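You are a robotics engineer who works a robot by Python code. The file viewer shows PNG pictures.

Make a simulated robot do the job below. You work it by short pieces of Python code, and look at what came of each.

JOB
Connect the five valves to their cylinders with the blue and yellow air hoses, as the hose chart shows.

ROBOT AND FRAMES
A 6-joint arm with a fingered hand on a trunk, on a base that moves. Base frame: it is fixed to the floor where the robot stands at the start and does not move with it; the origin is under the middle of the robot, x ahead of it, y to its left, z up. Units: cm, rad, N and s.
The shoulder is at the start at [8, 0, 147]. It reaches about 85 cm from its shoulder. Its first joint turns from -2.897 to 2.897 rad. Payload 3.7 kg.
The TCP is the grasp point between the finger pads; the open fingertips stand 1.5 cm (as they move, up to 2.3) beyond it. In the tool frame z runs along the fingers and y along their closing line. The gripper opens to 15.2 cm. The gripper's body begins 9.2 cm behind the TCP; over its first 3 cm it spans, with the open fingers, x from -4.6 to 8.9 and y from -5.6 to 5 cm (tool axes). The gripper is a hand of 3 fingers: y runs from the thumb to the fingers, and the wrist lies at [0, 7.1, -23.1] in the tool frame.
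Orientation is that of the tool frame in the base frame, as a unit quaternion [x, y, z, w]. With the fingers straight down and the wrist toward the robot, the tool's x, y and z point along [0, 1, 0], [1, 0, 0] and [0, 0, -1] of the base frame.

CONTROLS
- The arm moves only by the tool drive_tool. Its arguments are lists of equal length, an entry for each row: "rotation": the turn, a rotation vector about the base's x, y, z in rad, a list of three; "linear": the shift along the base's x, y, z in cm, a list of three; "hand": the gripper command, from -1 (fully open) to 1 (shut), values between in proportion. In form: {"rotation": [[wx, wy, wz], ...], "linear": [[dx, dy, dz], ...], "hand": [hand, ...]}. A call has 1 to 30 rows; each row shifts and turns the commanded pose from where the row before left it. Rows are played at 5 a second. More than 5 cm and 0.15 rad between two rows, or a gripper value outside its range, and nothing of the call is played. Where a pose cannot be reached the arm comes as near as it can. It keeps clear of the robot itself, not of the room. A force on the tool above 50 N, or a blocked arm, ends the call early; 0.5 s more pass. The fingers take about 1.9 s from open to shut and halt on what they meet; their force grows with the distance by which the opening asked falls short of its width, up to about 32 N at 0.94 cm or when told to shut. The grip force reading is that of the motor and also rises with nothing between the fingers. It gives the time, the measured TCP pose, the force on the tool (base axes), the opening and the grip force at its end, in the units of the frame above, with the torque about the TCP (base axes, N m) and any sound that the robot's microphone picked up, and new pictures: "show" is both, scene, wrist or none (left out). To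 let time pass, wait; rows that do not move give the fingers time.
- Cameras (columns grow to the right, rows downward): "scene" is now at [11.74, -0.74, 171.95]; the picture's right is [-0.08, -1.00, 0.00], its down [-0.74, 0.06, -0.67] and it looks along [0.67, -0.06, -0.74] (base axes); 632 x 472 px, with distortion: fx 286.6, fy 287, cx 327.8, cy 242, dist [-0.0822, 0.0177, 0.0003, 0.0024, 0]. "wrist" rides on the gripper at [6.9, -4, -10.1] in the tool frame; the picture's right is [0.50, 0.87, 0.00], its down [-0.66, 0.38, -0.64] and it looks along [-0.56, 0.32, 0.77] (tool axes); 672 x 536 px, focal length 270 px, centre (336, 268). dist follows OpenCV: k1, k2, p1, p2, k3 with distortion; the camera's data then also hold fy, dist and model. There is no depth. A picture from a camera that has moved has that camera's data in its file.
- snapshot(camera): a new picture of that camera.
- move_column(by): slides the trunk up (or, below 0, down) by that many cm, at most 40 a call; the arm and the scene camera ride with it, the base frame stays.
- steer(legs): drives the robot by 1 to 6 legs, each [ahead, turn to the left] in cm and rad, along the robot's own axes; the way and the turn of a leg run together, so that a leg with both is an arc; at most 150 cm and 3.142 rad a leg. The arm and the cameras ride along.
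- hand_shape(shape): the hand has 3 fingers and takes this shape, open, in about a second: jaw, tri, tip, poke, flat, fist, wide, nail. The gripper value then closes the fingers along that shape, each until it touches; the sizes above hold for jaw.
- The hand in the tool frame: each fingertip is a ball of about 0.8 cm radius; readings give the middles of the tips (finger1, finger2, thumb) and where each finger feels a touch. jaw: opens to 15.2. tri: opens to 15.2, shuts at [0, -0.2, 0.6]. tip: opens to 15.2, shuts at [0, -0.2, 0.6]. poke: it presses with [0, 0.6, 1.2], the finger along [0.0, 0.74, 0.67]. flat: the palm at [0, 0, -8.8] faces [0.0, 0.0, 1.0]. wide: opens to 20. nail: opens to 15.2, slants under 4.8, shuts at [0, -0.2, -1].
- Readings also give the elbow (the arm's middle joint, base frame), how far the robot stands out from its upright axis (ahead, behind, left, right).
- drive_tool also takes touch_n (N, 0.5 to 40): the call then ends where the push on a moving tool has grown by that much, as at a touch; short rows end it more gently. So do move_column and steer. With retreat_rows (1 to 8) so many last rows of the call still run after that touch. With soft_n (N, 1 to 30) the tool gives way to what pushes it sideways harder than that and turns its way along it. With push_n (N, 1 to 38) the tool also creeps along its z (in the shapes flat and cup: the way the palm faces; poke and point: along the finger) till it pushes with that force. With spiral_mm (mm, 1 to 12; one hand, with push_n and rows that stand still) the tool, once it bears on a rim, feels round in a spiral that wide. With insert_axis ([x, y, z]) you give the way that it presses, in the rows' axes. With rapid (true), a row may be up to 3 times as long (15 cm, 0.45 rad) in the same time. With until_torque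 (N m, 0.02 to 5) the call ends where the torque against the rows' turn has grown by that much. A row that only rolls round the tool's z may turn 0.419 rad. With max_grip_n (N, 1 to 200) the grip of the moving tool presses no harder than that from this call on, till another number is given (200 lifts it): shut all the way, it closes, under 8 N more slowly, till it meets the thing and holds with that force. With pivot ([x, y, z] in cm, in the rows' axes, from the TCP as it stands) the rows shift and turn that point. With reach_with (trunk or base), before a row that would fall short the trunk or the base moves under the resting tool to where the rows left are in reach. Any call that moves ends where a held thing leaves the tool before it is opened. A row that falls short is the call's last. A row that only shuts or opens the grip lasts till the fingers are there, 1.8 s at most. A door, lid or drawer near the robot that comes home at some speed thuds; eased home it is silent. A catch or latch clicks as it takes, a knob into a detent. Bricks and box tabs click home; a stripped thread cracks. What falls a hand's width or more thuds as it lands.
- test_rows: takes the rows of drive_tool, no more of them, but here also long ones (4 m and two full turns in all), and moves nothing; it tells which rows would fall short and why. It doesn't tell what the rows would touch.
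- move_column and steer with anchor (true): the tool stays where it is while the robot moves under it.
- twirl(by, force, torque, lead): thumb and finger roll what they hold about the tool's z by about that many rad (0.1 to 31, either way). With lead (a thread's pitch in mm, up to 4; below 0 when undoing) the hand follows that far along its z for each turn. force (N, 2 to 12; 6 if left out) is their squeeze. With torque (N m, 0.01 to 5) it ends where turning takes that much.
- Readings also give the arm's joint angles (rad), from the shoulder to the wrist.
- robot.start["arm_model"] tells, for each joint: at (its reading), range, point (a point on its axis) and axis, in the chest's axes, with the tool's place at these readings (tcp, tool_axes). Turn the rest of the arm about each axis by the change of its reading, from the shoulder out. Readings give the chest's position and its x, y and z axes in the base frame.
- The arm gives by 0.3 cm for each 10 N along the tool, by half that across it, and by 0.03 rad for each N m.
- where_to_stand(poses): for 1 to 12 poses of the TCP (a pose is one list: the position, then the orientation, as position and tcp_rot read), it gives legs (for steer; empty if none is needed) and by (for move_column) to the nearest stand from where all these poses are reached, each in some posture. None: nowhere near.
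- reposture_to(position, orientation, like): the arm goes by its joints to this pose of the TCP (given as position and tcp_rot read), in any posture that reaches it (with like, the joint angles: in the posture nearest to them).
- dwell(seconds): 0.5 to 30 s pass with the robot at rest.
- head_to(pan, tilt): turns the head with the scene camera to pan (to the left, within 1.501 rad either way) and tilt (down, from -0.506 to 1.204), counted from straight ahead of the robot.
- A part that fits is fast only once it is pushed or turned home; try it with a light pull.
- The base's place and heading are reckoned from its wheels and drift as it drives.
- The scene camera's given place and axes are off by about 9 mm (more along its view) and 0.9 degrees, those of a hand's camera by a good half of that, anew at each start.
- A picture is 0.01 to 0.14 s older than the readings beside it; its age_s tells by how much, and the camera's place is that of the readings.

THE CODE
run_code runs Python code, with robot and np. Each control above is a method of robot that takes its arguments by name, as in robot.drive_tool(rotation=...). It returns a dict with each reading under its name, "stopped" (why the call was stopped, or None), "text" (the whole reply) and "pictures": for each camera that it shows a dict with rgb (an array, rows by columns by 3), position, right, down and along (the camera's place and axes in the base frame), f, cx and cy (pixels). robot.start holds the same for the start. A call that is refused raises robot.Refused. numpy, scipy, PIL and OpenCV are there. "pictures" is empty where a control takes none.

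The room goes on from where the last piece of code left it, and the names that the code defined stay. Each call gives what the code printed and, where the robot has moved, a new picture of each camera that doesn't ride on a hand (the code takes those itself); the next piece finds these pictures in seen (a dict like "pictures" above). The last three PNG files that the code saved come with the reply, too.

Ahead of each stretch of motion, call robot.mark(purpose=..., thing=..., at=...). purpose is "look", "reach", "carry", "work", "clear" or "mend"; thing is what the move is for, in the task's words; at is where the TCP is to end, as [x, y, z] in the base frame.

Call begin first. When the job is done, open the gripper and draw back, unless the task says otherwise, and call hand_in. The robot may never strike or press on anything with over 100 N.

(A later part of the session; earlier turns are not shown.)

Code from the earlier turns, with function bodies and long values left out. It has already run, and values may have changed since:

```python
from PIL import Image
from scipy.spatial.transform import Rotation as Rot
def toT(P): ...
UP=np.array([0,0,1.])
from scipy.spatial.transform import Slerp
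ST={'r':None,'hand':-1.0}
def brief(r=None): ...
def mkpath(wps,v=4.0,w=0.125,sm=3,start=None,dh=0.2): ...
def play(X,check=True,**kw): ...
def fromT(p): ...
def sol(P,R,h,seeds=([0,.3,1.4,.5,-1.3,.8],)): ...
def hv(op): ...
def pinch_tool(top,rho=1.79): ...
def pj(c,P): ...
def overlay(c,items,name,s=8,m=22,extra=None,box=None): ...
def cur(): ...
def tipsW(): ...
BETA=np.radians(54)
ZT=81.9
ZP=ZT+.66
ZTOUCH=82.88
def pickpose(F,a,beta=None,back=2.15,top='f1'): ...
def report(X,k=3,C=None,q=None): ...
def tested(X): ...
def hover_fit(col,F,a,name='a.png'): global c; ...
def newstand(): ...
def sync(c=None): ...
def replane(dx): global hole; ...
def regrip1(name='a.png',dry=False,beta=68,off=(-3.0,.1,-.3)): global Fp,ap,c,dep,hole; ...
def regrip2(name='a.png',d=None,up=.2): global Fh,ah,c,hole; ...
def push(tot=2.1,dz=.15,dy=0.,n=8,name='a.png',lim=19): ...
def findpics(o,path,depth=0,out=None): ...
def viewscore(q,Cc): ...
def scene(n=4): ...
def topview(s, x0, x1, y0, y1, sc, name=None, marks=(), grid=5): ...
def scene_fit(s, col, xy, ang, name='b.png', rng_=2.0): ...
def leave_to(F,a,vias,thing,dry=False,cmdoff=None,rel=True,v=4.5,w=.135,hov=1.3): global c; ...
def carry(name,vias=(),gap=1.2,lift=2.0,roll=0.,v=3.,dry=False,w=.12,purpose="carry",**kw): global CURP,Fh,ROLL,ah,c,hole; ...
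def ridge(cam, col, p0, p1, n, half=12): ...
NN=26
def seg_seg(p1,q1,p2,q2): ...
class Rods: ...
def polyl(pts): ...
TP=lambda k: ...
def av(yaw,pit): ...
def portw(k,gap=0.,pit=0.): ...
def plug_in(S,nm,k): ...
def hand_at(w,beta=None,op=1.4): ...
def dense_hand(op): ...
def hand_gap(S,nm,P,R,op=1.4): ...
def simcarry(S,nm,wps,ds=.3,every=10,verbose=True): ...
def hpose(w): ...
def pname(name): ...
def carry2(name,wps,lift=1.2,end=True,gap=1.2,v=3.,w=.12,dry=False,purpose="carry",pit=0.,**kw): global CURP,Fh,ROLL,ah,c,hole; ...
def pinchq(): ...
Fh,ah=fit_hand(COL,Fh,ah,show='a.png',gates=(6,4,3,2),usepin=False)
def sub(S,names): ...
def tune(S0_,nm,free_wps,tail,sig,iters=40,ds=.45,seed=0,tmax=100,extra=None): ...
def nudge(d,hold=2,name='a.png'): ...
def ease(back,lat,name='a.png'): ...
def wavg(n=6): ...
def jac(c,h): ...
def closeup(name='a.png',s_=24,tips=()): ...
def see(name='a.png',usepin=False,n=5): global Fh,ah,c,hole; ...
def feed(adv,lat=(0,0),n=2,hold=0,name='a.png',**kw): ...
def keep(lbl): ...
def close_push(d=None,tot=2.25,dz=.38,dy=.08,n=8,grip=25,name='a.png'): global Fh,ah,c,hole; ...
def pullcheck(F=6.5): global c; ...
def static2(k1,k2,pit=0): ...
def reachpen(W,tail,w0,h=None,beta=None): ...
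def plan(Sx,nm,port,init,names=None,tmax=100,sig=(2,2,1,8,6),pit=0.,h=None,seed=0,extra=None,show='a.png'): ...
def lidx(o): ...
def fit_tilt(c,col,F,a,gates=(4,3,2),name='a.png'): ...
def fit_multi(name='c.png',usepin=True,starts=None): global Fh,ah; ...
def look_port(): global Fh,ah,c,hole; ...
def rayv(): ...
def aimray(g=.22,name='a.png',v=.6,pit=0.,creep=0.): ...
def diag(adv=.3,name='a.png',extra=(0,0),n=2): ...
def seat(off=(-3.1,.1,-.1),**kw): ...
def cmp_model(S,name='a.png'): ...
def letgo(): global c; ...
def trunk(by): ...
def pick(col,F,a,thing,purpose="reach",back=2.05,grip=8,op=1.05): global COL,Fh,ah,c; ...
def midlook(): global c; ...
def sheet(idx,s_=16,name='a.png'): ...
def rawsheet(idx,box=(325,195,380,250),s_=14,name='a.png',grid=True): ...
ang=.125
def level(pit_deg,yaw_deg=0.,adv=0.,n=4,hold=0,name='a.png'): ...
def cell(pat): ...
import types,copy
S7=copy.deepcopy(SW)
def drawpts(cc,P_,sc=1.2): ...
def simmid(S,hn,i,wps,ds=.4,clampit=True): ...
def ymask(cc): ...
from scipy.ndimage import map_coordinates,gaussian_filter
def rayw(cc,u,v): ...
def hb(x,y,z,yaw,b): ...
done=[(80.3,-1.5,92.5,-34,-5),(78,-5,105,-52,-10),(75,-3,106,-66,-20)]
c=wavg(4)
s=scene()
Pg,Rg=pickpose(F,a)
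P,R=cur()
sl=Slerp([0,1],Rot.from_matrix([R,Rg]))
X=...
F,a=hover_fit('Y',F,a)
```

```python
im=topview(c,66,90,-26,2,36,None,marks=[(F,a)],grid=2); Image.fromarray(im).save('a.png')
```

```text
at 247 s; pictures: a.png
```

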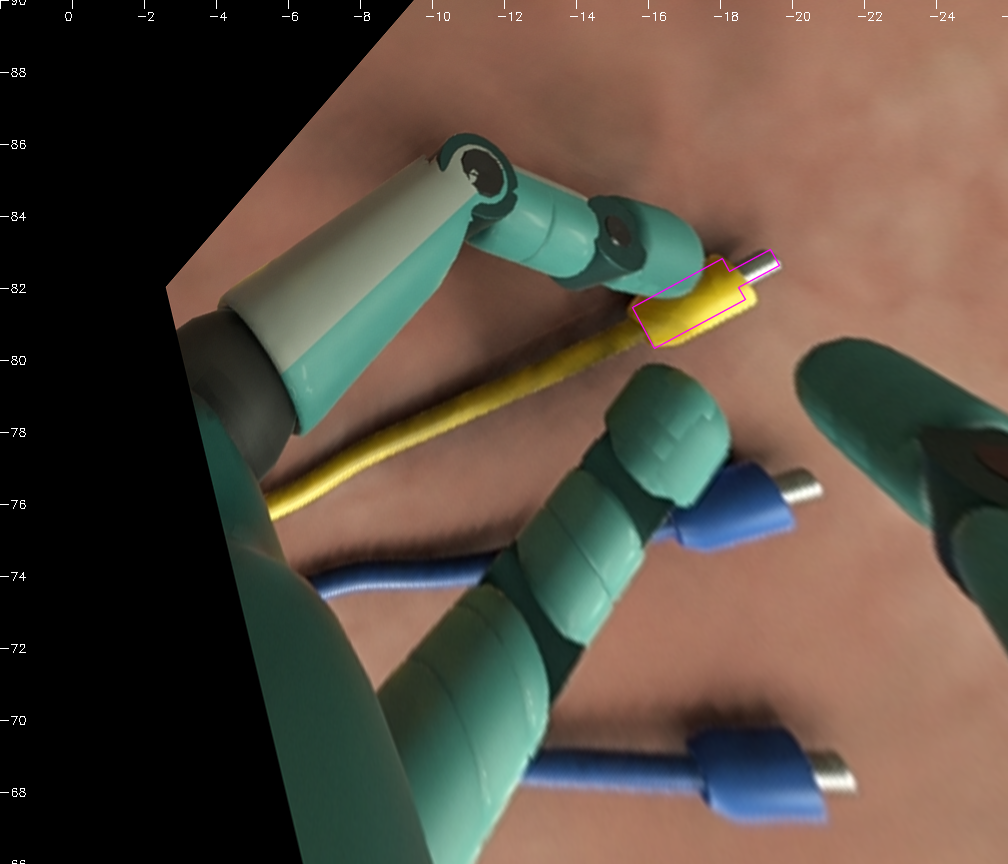

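```python
def bmask(cc):
    a=cc['rgb'].astype(float); return np.clip((a[...,2]-np.maximum(a[...,0],a[...,1]*.85+8)-8)/25,0,1)
def hoseline(cc,col,x0,x1,ys,z=None):
    M=(bmask if col=='B' else ymask)(cc); z=ZT+.31 if z is None else z; xs=np.arange(x0,x1,.02); out=[]
    for y_ in ys:
        uv=pj(cc,np.array([fromT([x_,y_,z]) for x_ in xs])); m=map_coordinates(M,[uv[:,1],uv[:,0]],order=1)>.5
        j=np.flatnonzero(np.diff(np.r_[0,m,0])); out.append((y_,[((xs[u]+xs[v-1])/2).round(2).item() for u,v in zip(j[::2],j[1::2])],[round((v-u)*.02,2) for u,v in zip(j[::2],j[1::2])]))
    return out
for o in hoseline(c,'B',71,78,np.arange(-6.,-17.1,-1)): print(o)
s=scene(); topview(s,58,112,-36,50,14,'b.png')
S8=copy.deepcopy(S7); tr=simmid(S8,'Y2',16,done+[(77.8,-1.8,102,-68,-20),(78.3,2.5,92,-68,-10),(77.8,5,84.2,-68,0)])
h_=S8.names.index('Y2'); print(S8.x[h_*NN:(h_+1)*NN].round(1).tolist()); cmp_model(S8)
```

```text
(np.float64(-6.0), [], [])
(np.float64(-7.0), [73.19], [np.float64(0.48)])
(np.float64(-8.0), [73.46], [np.float64(0.5)])
(np.float64(-9.0), [73.5], [np.float64(0.5)])
(np.float64(-10.0), [73.52], [np.float64(0.5)])
(np.float64(-11.0), [73.6], [np.float64(0.5)])
(np.float64(-12.0), [], [])
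(np.float64(-13.0), [], [])
(np.float64(-14.0), [], [])
(np.float64(-15.0), [], [])
(np.float64(-16.0), [], [])
(np.float64(-17.0), [75.0], [np.float64(0.78)])
[[106.4, 19.5, 86.0], [103.6, 19.5, 86.0], [100.7, 19.8, 85.9], [98.0, 20.5, 85.5], [95.3, 21.3, 85.0], [92.6, 22.1, 84.4], [89.9, 22.9, 83.9], [87.2, 23.3, 83.5], [84.3, 23.3, 83.1], [81.6, 22.7, 82.9], [79.0, 21.4, 82.8], [76.9, 19.5, 82.8], [75.3, 17.2, 82.8], [74.3, 14.5, 82.8], [73.9, 11.7, 82.8], [74.0, 8.8, 82.9], [74.6, 6.0, 82.9], [75.4, 3.3, 82.9], [76.3, 0.6, 82.8], [77.4, -2.0, 82.7], [78.6, -4.6, 82.5], [79.8, -7.2, 82.4], [81.1, -9.8, 82.4], [82.4, -12.3, 82.4], [83.7, -14.8, 82.5], [85.1, -17.3, 82.5]]
at 247 s; pictures: b.png, a.png
```

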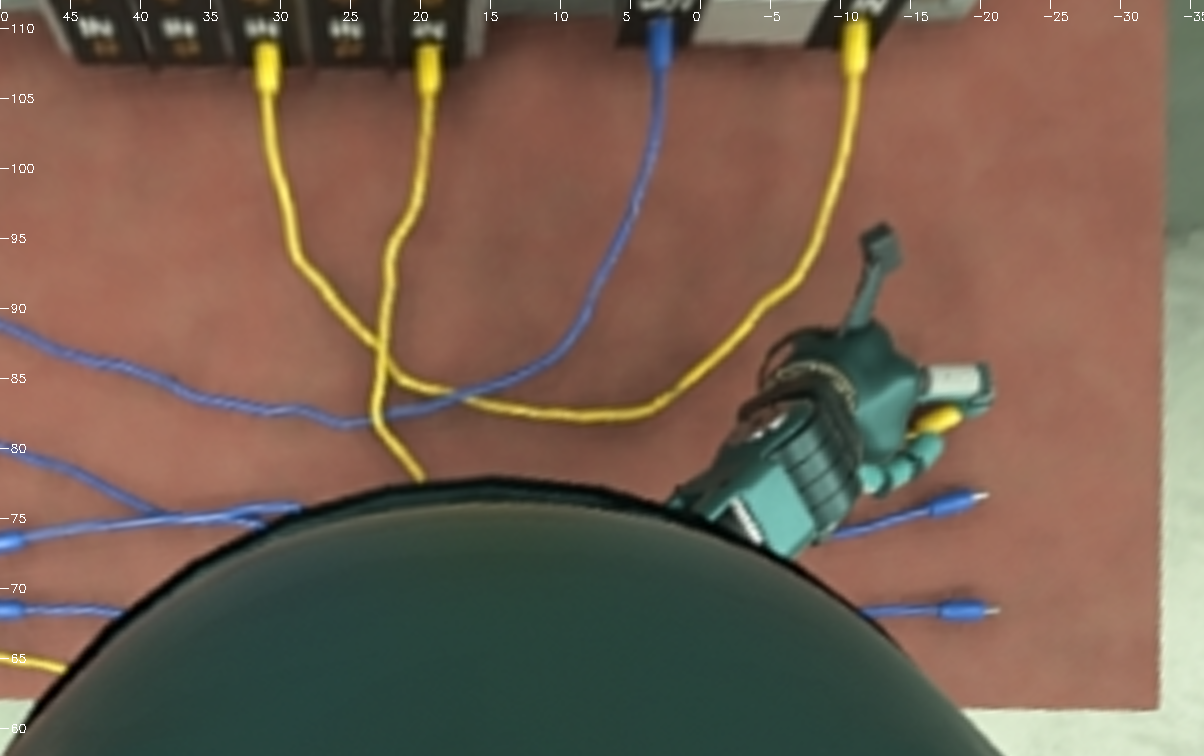

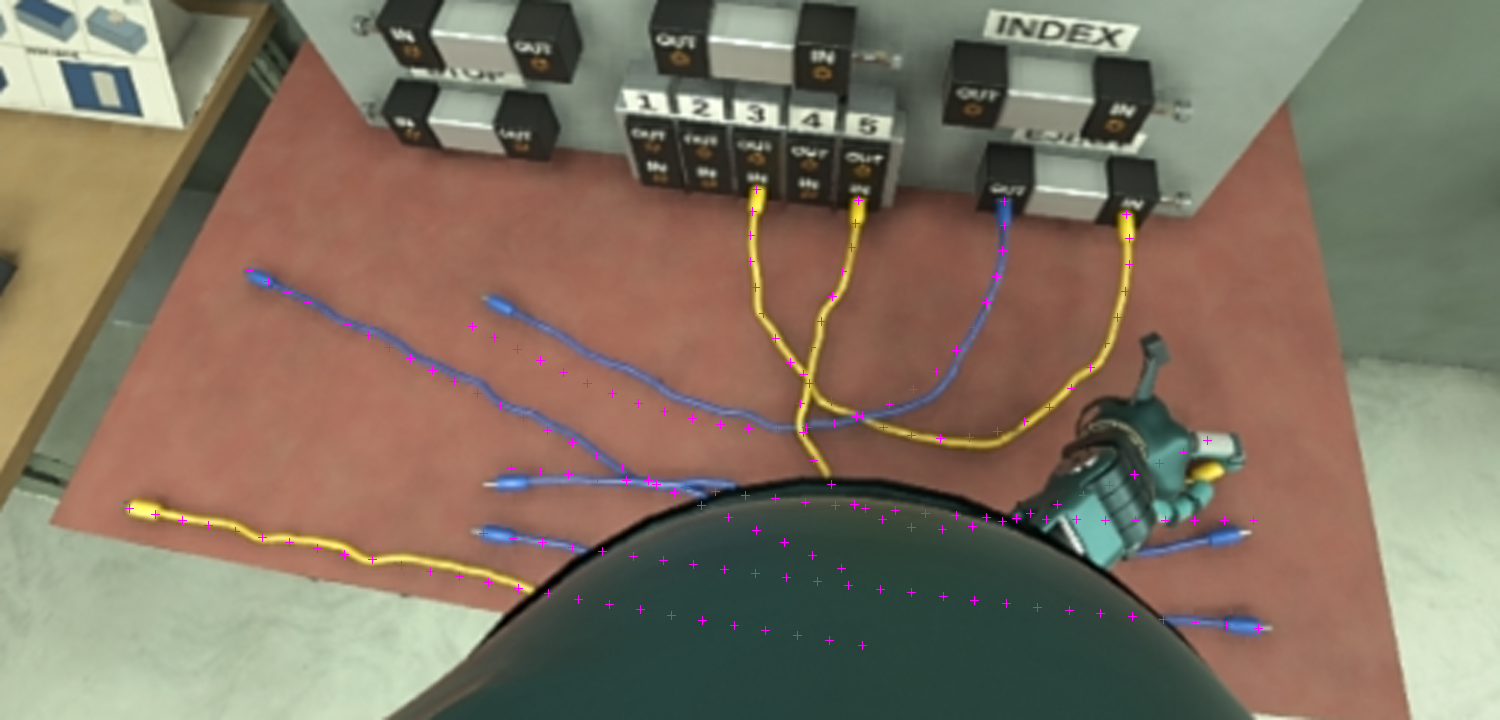

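```python
def setrod(S,nm,pl):
    h=S.names.index(nm); S.x[h*NN:(h+1)*NN]=polyl(pl); print(nm,'len',np.linalg.norm(np.diff(S.x[h*NN:(h+1)*NN],axis=0),axis=1).sum().round(1))
setrod(S8,'Y2',[(106.4,19.5,86),(100.7,19.7,85.9),(94.5,21.7,85),(89,22.4,83.9),(82.3,23,83.2),(77,19.5,83),(73.5,13,83),(72.7,6,83),(73.8,0,82.9),(75.7,-5.4,82.6),(79,-11.5,82.4),(82.26,-18.37,82.56)])
setrod(S8,'B2',[(73,51.5),(74.9,40),(75.7,29,82.6),(74.5,17),(72.5,5),(72.4,-2),(73.5,-9),(73.9,-12.7),(75.8,-19.6)])
for i_ in range(8): S8.step()
print(S8.pose('Y2R')[0],ang(S8.pose('Y2R')[1]))
for yw in (-70,-78):
    S_=copy.deepcopy(S8); F_,a_=S_.pose('Y2R'); w0=np.r_[F_-2*a_,ang(a_)]
    o=simcarry(S_,'Y2R',[tuple(w0+[0,0,1.5,0,5]),(77,-14,84.6,-68,6),(73.95,-12.7,84.2,yw,5),(73.95,-12.7,83.2,yw,4)],every=6); 
    S_.draw('a.png',o[:,:3])
    print([sol(*hand_at(np.array([73.95,-12.7,83,yw,0]),beta=np.radians(b)),145.38) for b in (54,60,64)])
for b in (54,58,62,66):
    P_,R_=hand_at(np.array([73.95,-12.7,82.88,-75,0]),beta=np.radians(b)); hp=dense_hand(1.4); W_=toT(P_+hp[:,:3]@R_.T); zb=W_[:,2]-hp[:,3]
    print(b,[(z0,(zb[(hp[:,2]<z0)&(hp[:,2]>=z0-3)].min()-ZT).round(2)) for z0 in (1,-2,-5,-8,-11) if ((hp[:,2]<z0)&(hp[:,2]>=z0-3)).any()])
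```

```text
Y2 len 72.1
B2 len 72.0
[ 82.31 -18.43  82.56] [-60.35   1.81]
   x    y    z  yaw pit | axial left up  Mnose Myaw gap_mm
[[ 81 -17  83 -60   3   3  -6 -19  17   7   4]
 [ 81 -16  84 -61   7  16  -9 -19  14  43  12]
 [ 79 -15  84 -64   6  24 -13 -17  19 103  12]
 [ 78 -15  84 -67   6  34 -15 -23  79 149  12]
 [ 76 -14  85 -68   6  48 -15 -24  90 143  10]
 [ 75 -13  84 -70   5  51 -14 -23  87 117   9]
 [ 74 -13  83 -70   4  39 -17  -2  45 100   4]
 [ 74 -13  83 -70   4  39 -17  -2  45 100   4]]
[array([ 1.22, -0.2 ,  1.48,  0.78, -0.91,  0.37]), array([ 1.22, -0.22,  1.42,  0.91, -0.78,  0.19]), array([ 1.22, -0.23,  1.37,  1.02, -0.71,  0.03])]
   x    y    z  yaw pit | axial left up  Mnose Myaw gap_mm
[[ 81 -17  83 -60   3   3  -6 -19  17   7   4]
 [ 81 -16  84 -61   7  16  -9 -19  14  43  12]
 [ 79 -15  84 -64   6  24 -13 -17  19 103  12]
 [ 78 -15  84 -67   6  34 -15 -23  79 149  12]
 [ 76 -14  85 -70   6  48 -14 -24  91 156  11]
 [ 75 -13  84 -76   5  51 -12 -23  88 152   9]
 [ 74 -13  83 -78   4  38 -17   1  37 153   3]
 [ 74 -13  83 -78   4  38 -17   1  37 153   3]]
[array([ 1.1 , -0.22,  1.5 ,  0.69, -0.74,  0.62]), array([ 1.08, -0.24,  1.43,  0.8 , -0.58,  0.46]), array([ 1.06, -0.24,  1.38,  0.93, -0.48,  0.3 ])]
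54 [(1, np.float64(0.12)), (-2, np.float64(0.89)), (-5, np.float64(2.2)), (-8, np.float64(3.73)), (-11, np.float64(4.32))]
58 [(1, np.float64(0.12)), (-2, np.float64(0.66)), (-5, np.float64(1.79)), (-8, np.float64(3.18)), (-11, np.float64(3.63))]
62 [(1, np.float64(0.12)), (-2, np.float64(0.43)), (-5, np.float64(1.37)), (-8, np.float64(2.61)), (-11, np.float64(2.91))]
66 [(1, np.float64(0.07)), (-2, np.float64(0.2)), (-5, np.float64(0.94)), (-8, np.float64(2.02)), (-11, np.float64(2.15))]
at 247 s; pictures: a.png
```

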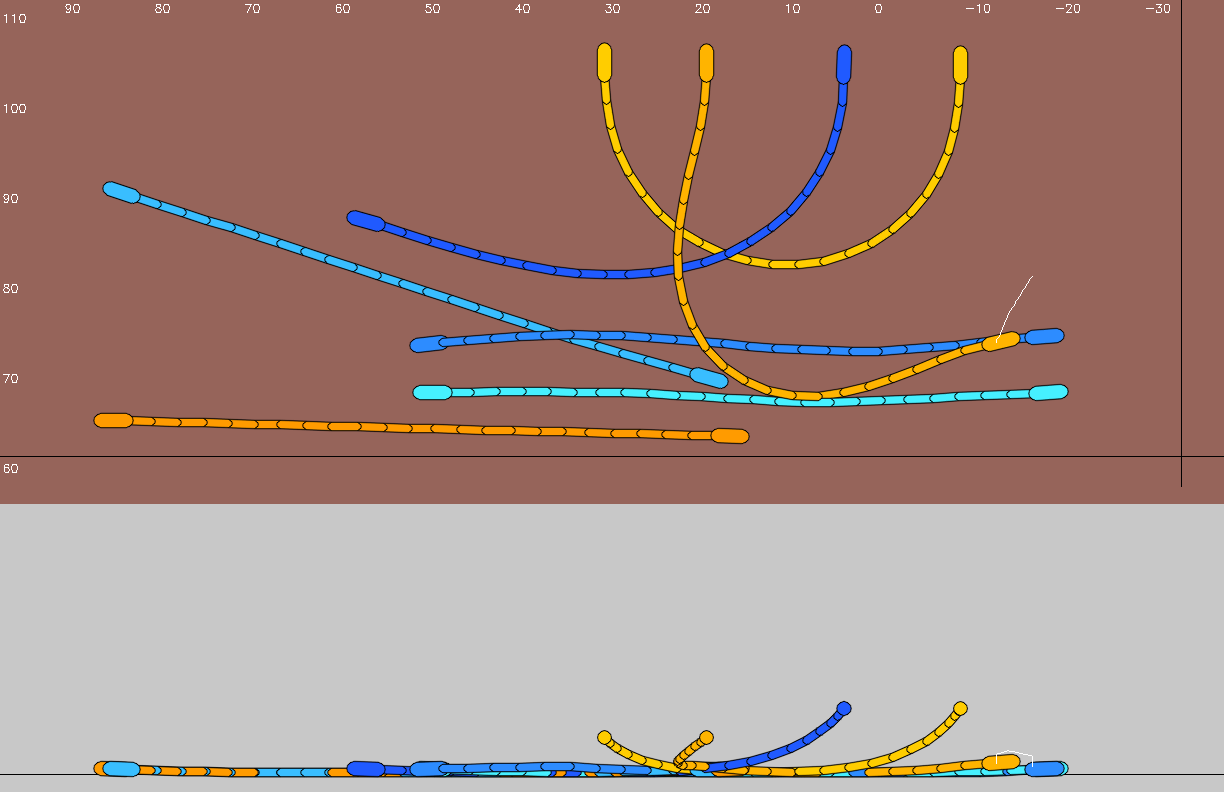

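```python
pick('Y',F,a,"the fallen plug of the yellow hose from 5 IN",purpose="mend",back=2.2)
```

```text
t 248.9 stop None P [75.27, -34.47, 83.82] F [-1.8, 2.7, 11.5] w 2.09 ff 8.1 q [1.096, 0.017, 0.0, 1.244, 0.803, -0.902, 0.335] chest z 145.25
   mean force [-1.71, 1.87, 10.24]
   fingertips [[0.61, 0.22, 0.07], [-1.24, 0.64, 0.4], [-0.04, -1.42, 0.46]]
   touch [None, [-1.36, 0.33, 0.61], [-0.43, -1.12, 0.83]]
   joints allow a turn about the tool's z of [1.571, -4.189]
tips [[81.54, -16.73, 84.21], [80.15, -16.87, 82.88], [82.27, -15.78, 82.86]]
inhand F [0.31 0.25 2.24] a [0.48 0.32 0.82] beta 55.2 lat -2.1 d [1.44 1.2  1.19] back [1.65 2.13 2.16] n 38 32 rms 0.3
d23 2.38 offset(touch) -0.35 offset(fit) -0.09 top 0.65 False
at 249 s; pictures: scene, c.png
```

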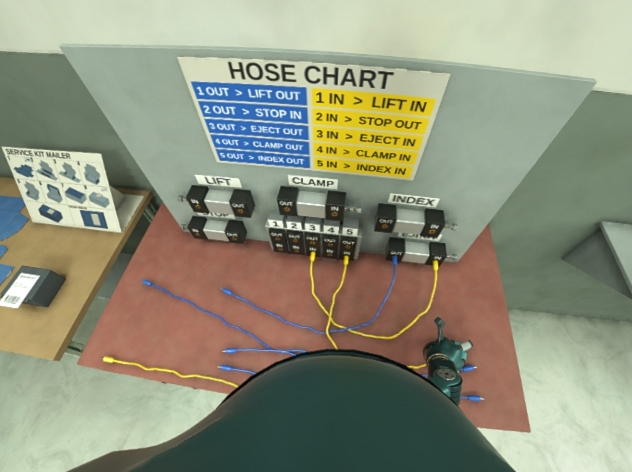

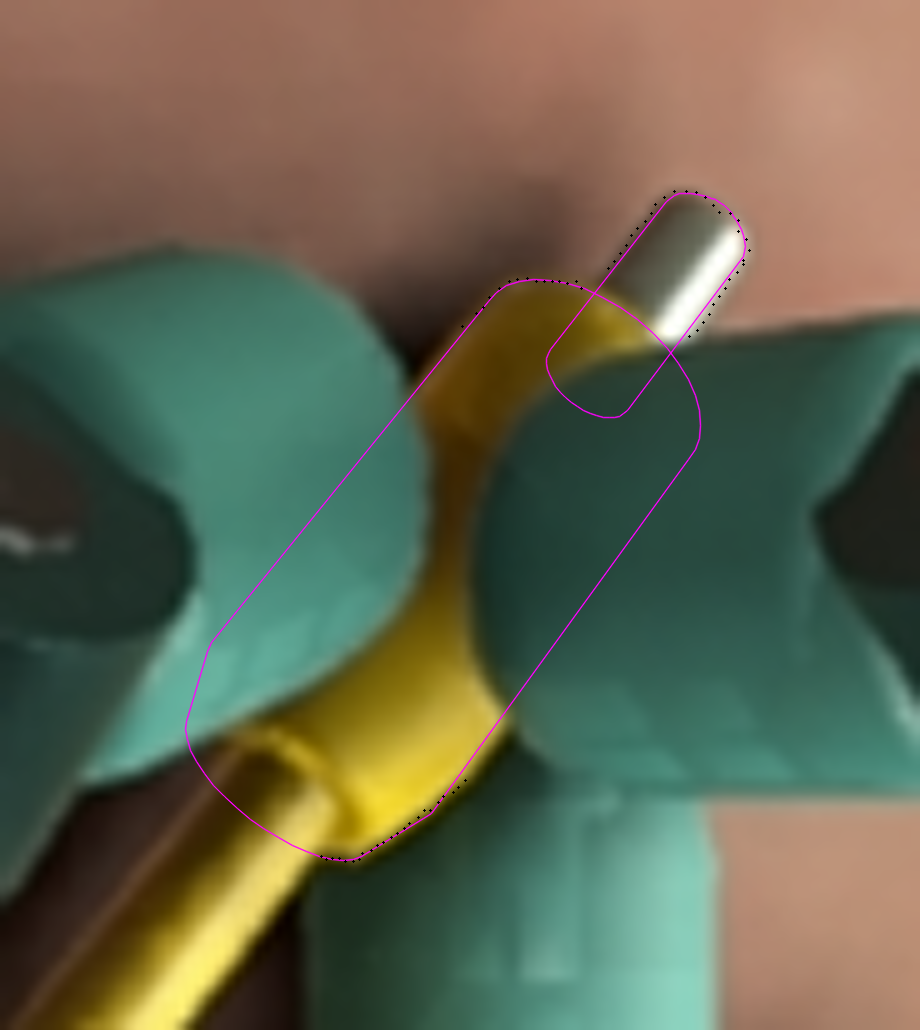

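```python
def hop(w,vias=(),beta=58,v=2.2,dry=False,purpose="carry",thing="",lift=1.3):
    P,R=cur(); Pe,Re=hand_at(np.array(w,float),beta=np.radians(beta)); sl=Slerp([0,1],Rot.from_matrix([R,Re]))
    W=[(P+lift*UP,R,None,.7)]
    for p_,t_ in vias:
        R_=sl(t_).as_matrix(); W.append((fromT(np.array(p_,float))-R_@pinch_tool('f1',1.6),R_,None,v))
    W.append((Pe,Re,None,v))
    X=mkpath(W,w=.1,start=(P-.3*UP,R))
    if dry: report(X,2); return
    robot.mark(purpose=purpose,thing=thing,at=Pe.tolist())
    r=play(tested(X)); brief(); return r
r=hop((73.95,-12.7,84.5,-71,0),vias=[((77.5,-14.6,84.7),.5)],purpose="mend",thing="the plug of the yellow hose from 5 IN: rest it on the blue hose for a deeper grip")
if not r['stopped']: midlook()
```

```text
t 251.1 stop None P [69.15, -29.25, 85.54] F [0.7, -0.1, -0.2] w 1.84 ff 3.9 q [1.194, -0.239, 0.0, 1.529, 0.81, -0.833, 0.36] chest z 145.29
   fingertips [[1.02, 0.63, 0.48], [-1.35, 0.81, 0.52], [0.07, -1.54, 0.51]]
   touch [None, [-1.1, 0.22, 0.61], [-0.45, -1.12, 0.66]]
   joints allow a turn about the tool's z of [1.396, -4.363]
inhand F [0.34 0.17 2.48] a [0.5  0.28 0.82] beta 55.0 lat 0.4 d [1.83 1.4  1.38] back [1.17 2.27 2.23] n 64 30 rms 0.41
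d23 2.75 offset(touch) -0.2 offset(fit) -0.22 top 1.2 False
at 251 s; pictures: scene, a.png
```

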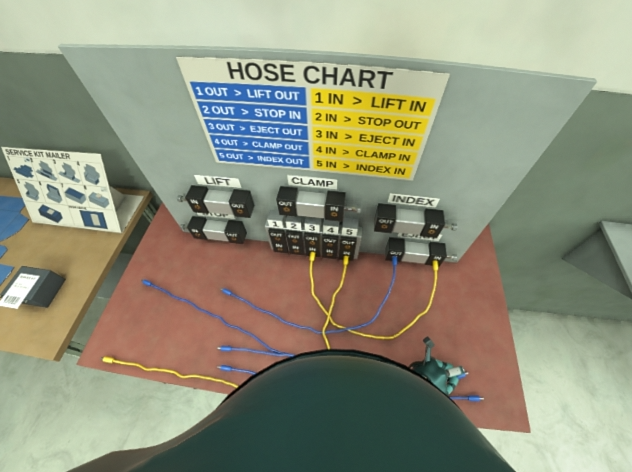

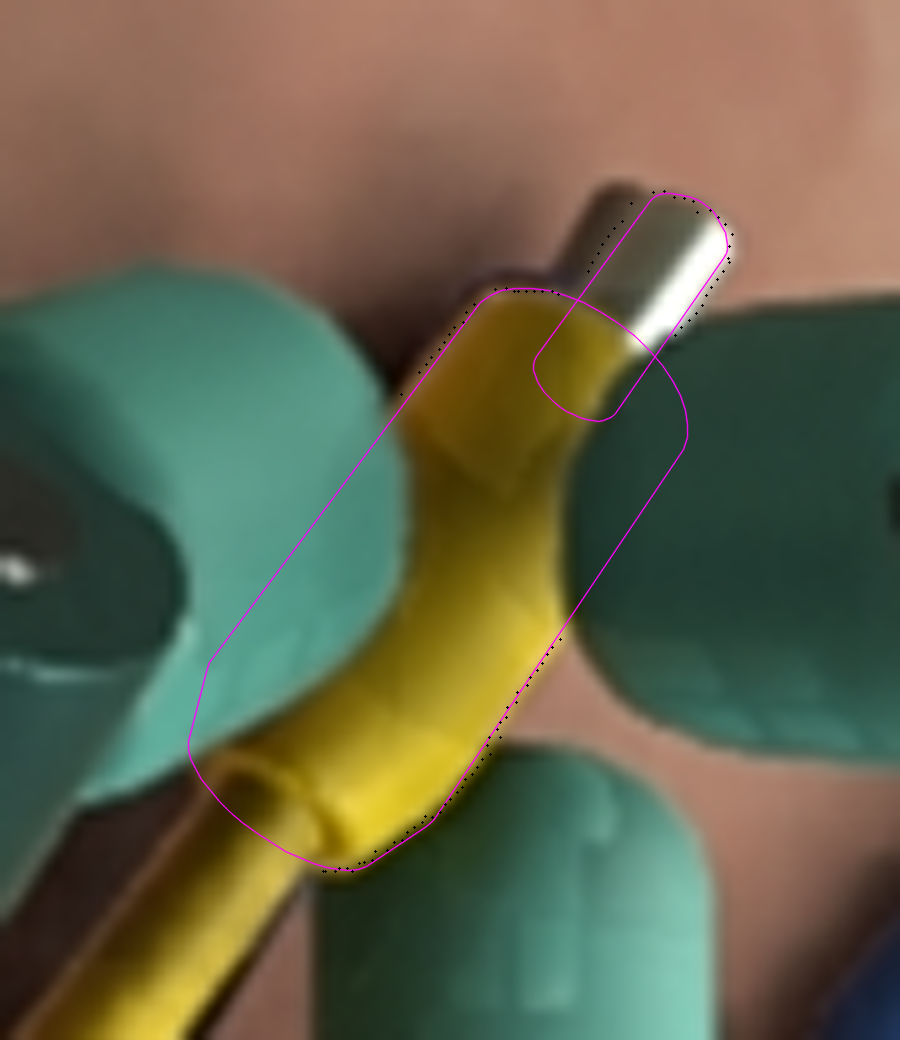

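```python
Image.fromarray(c['rgb']).resize((1344,1072),Image.BICUBIC).save('b.png')
P,R=cur(); print('held',toT(P+R@Fh),ang(toT(R@ah)),toT(tipsW()))
im=topview(c,62,84,-26,2,36,None,grid=2); Image.fromarray(im).save('a.png')
s=scene(); topview(s,58,112,-36,60,12,'c.png');
```

```text
held [ 74.72 -14.81  84.51] [-70.68   2.95] [[ 74.25 -13.64  86.27]
 [ 72.66 -13.12  84.58]
 [ 75.26 -12.25  84.64]]
at 251 s; pictures: b.png, a.png, c.png
```

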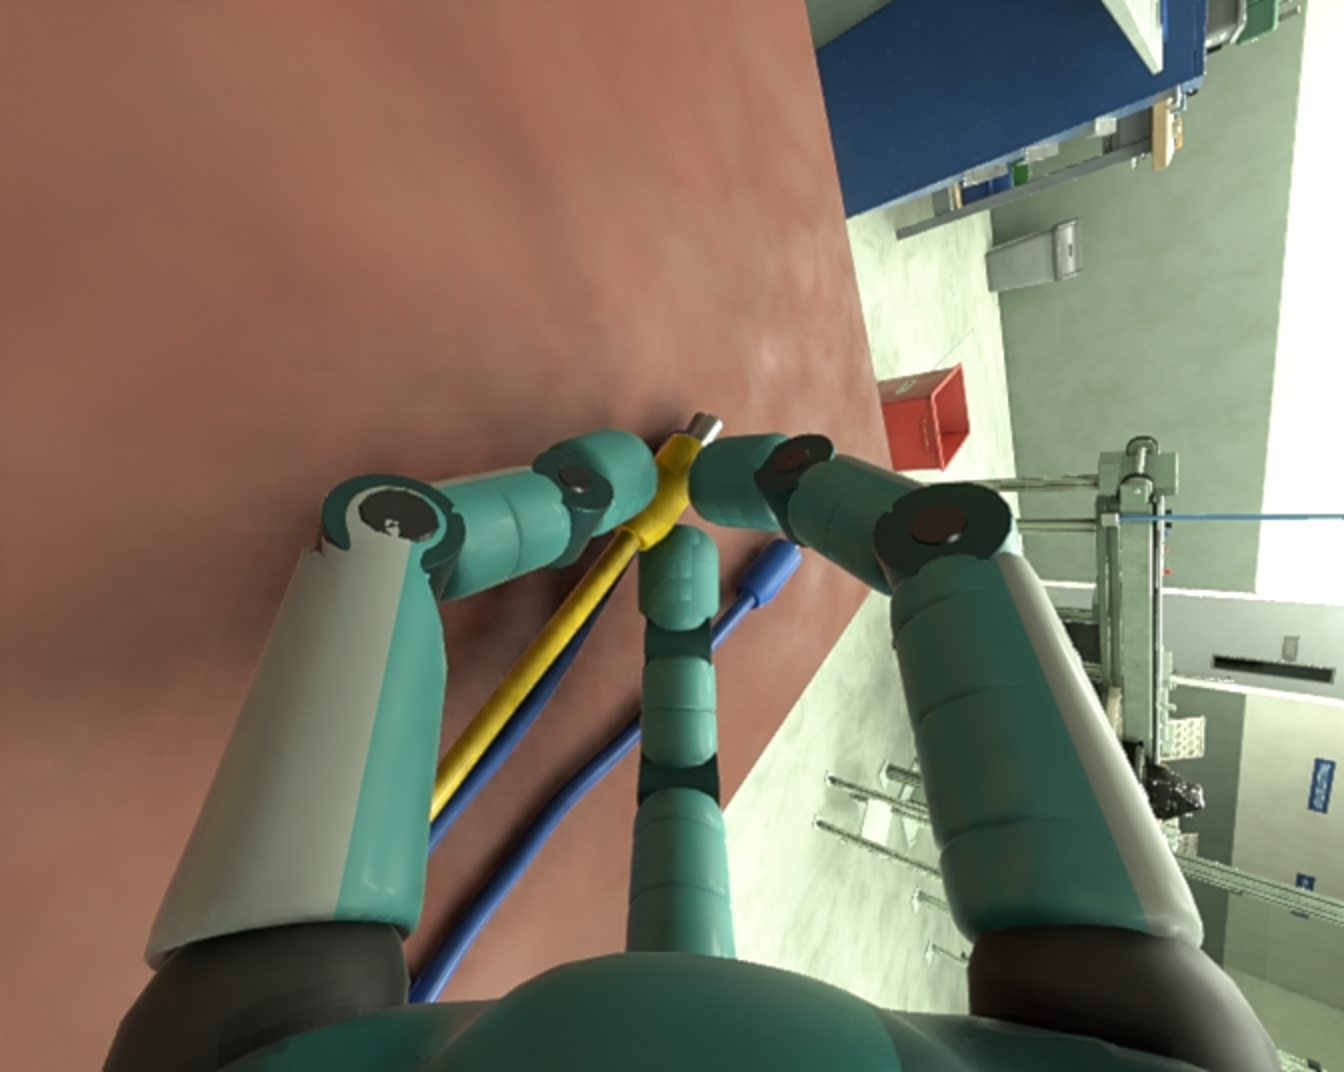

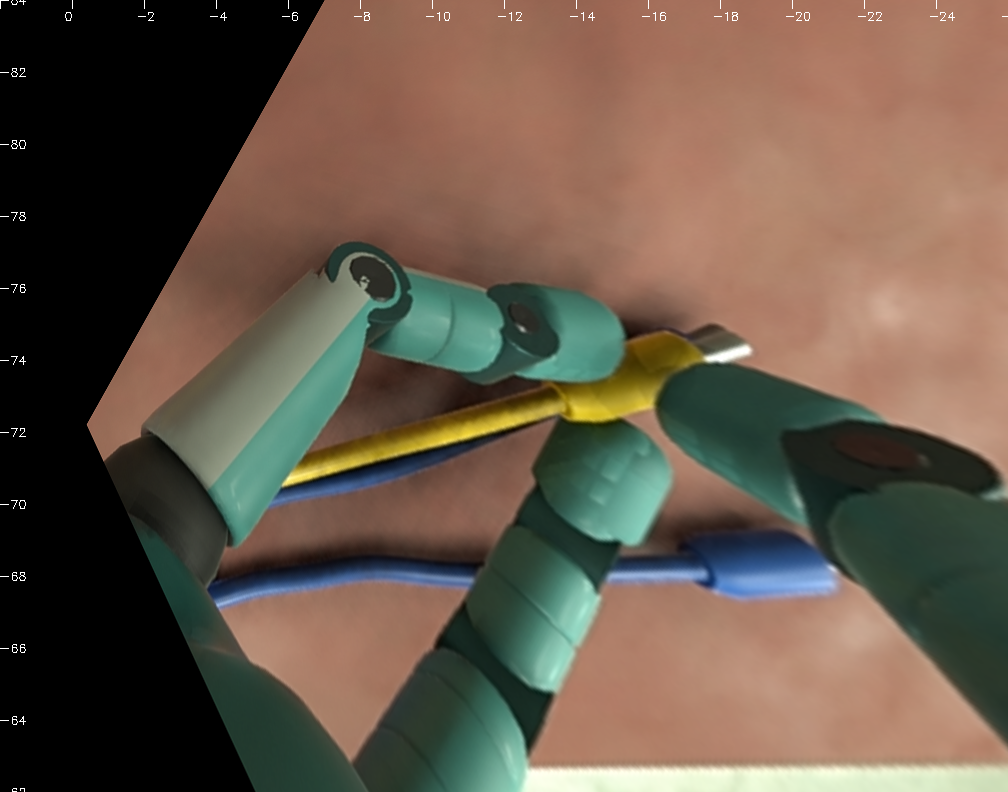

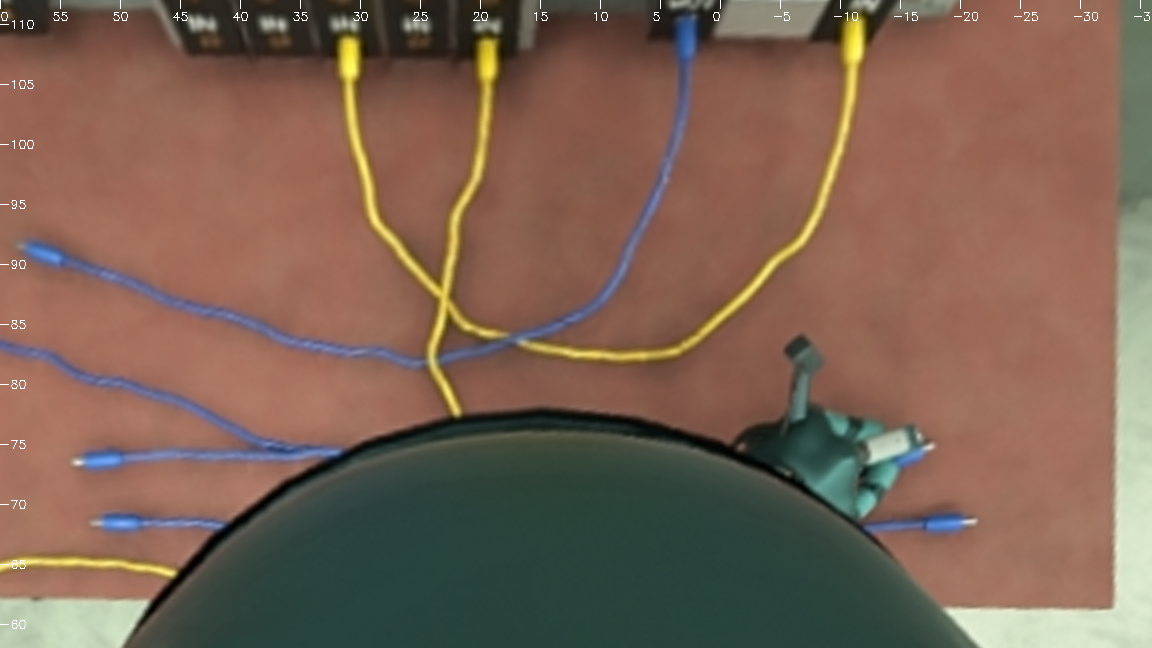

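```python
def onplane(cc,u,v,z): d=rayw(cc,u,v); return toT(cc['position']+(z-cc['position'][2])/d[2]*d)
print(toT(c['position']))
for o in hoseline(c,'B',69,74,np.arange(-6.,-13.1,-1)): print(o)
Fb=fromT([74.15,-16.7,ZP]); ab=fromT(av(-66,0))
overlay(c,[(Fb,ab)],'a.png',12,box=(300,195,385,300))
topview(s,68,80,-22,-10,50,'b.png',marks=[(Fb,ab)],grid=2);
```

```text
[78.04 -4.69 93.75]
(np.float64(-6.0), [69.98], [np.float64(0.38)])
(np.float64(-7.0), [70.19], [np.float64(0.44)])
(np.float64(-8.0), [70.38], [np.float64(0.42)])
(np.float64(-9.0), [70.61], [np.float64(0.36)])
(np.float64(-10.0), [], [])
(np.float64(-11.0), [], [])
(np.float64(-12.0), [], [])
(np.float64(-13.0), [], [])
at 251 s; pictures: a.png, b.png
```

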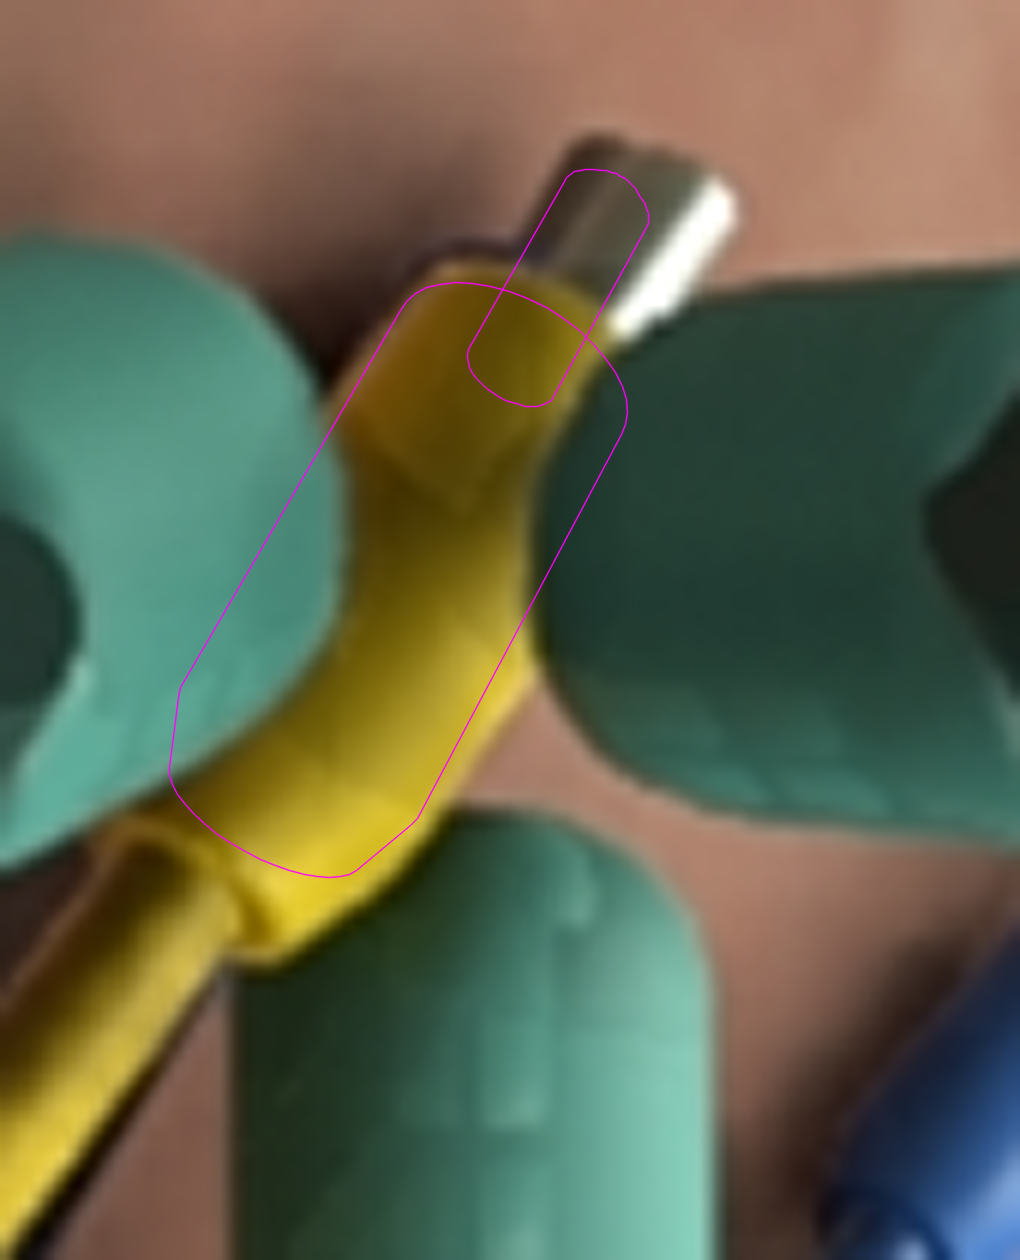

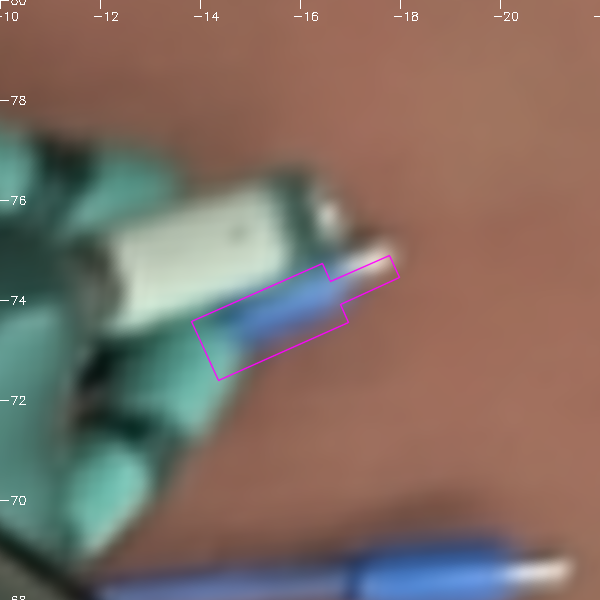

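```python
Pe,Re=hand_at(np.array([73.7,-15.44,84.3,-68,0]),beta=np.radians(63))
X=mkpath([(Pe,Re,None,1.0)],w=.05,sm=2); r=play(tested(X)); brief(); midlook()
P,R=cur(); print('held',toT(P+R@Fh),ang(toT(R@ah)),toT(tipsW()))
Fb=fromT([74.33,-16.8,ZP]); ab=fromT(av(-65,0))
overlay(c,[(Fb,ab)],'b.png',10,box=(290,195,385,310)); s=scene(); topview(s,68,80,-22,-10,50,'c.png',marks=[(Fb,ab)],grid=2);
```

```text
t 252.4 stop None P [68.16, -31.63, 85.14] F [-0.8, -0.5, -0.8] w 1.85 ff 3.3 q [1.297, -0.171, 0.0, 1.396, 0.941, -0.855, 0.084] chest z 145.29
   fingertips [[1.02, 0.63, 0.48], [-1.35, 0.81, 0.52], [0.07, -1.54, 0.51]]
   touch [None, [-1.12, 0.06, 0.57], [-0.51, -1.11, 0.63]]
   joints allow a turn about the tool's z of [1.571, -4.014]
inhand F [0.18 0.19 2.57] a [0.43 0.29 0.85] beta 58.7 lat -2.1 d [1.9  1.39 1.39] back [1.3  2.24 2.32] n 45 29 rms 0.36
d23 2.75 offset(touch) -0.24 offset(fit) -0.22 top 1.2 False
held [ 74.4  -17.51  84.15] [-70.04   3.77] [[ 73.92 -16.17  85.96]
 [ 72.34 -15.87  84.2 ]
 [ 74.89 -14.86  84.24]]
at 252 s; pictures: scene, a.png, b.png, c.png
```

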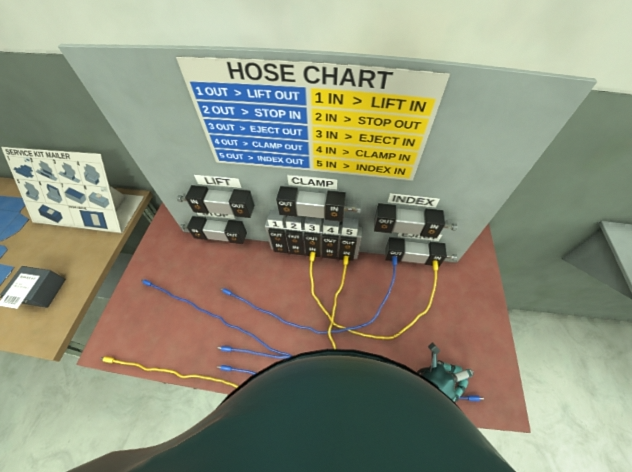

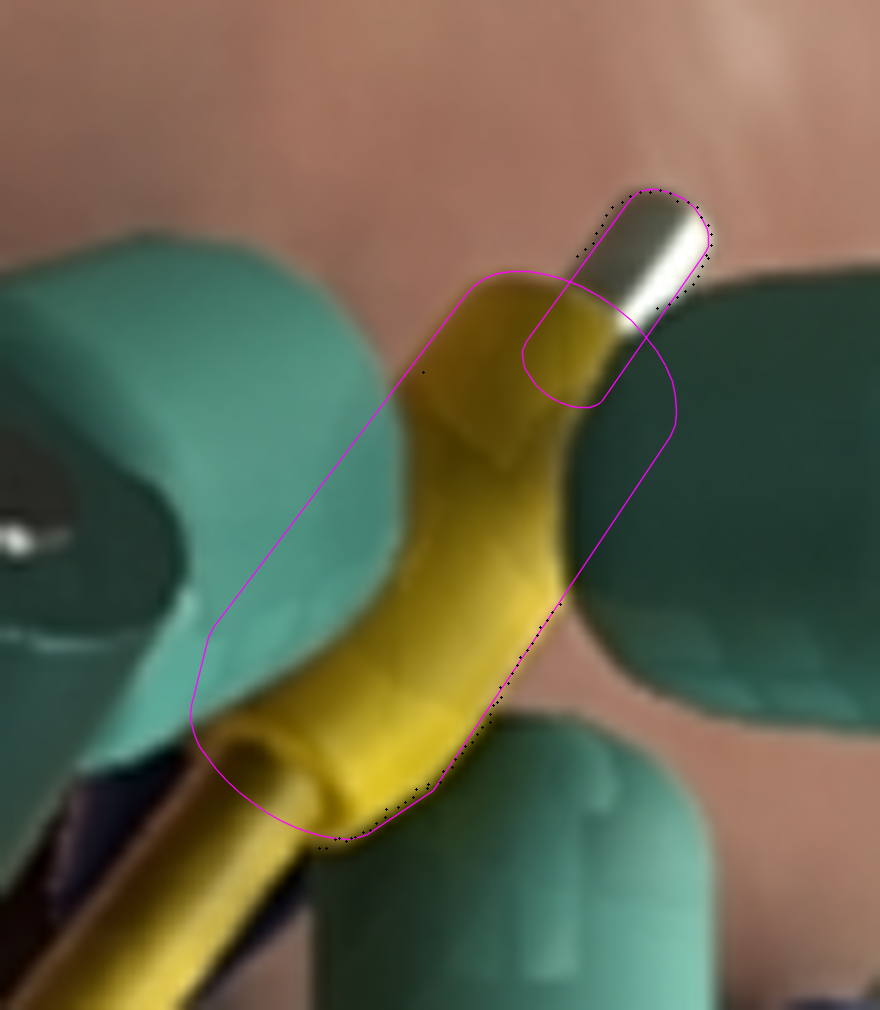

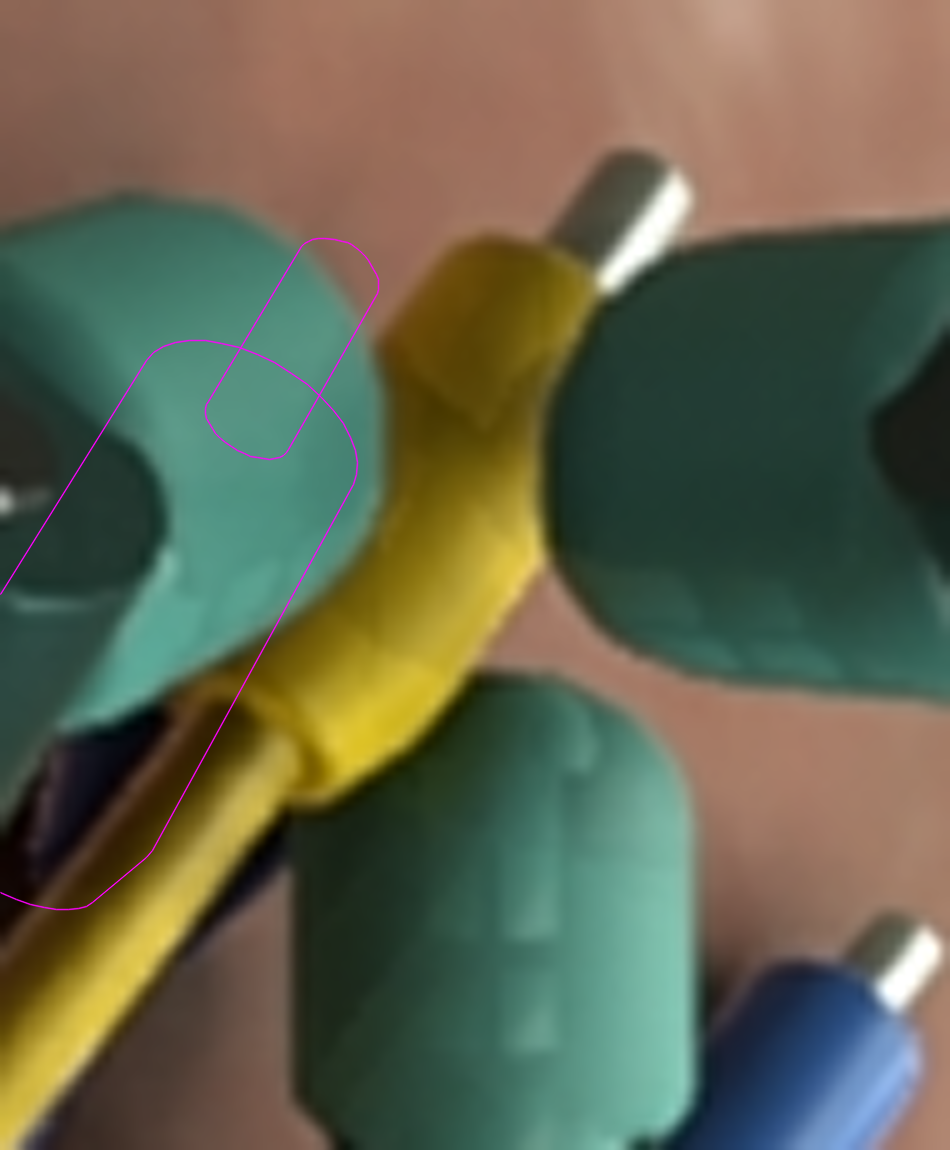

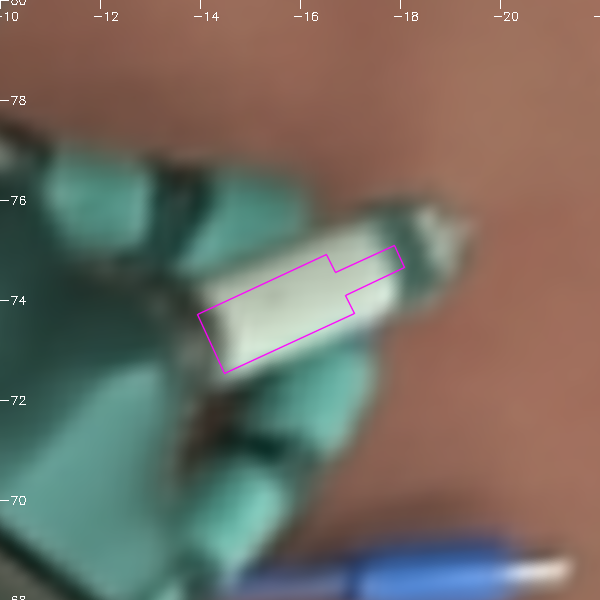

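```python
cb=dict(c); cb['rgb']=(np.clip(c['rgb']/160.,0,1)**.55*255).astype(np.uint8)
Fb=fromT([73.75,-17.0,ZP]); ab=fromT(av(-68,0))
overlay(cb,[(Fb,ab)],'a.png',8,box=(240,205,375,345))
topview(cb,64,80,-22,-2,45,'b.png',marks=[(Fb,ab)],grid=2);
```

```text
at 252 s; pictures: a.png, b.png
```

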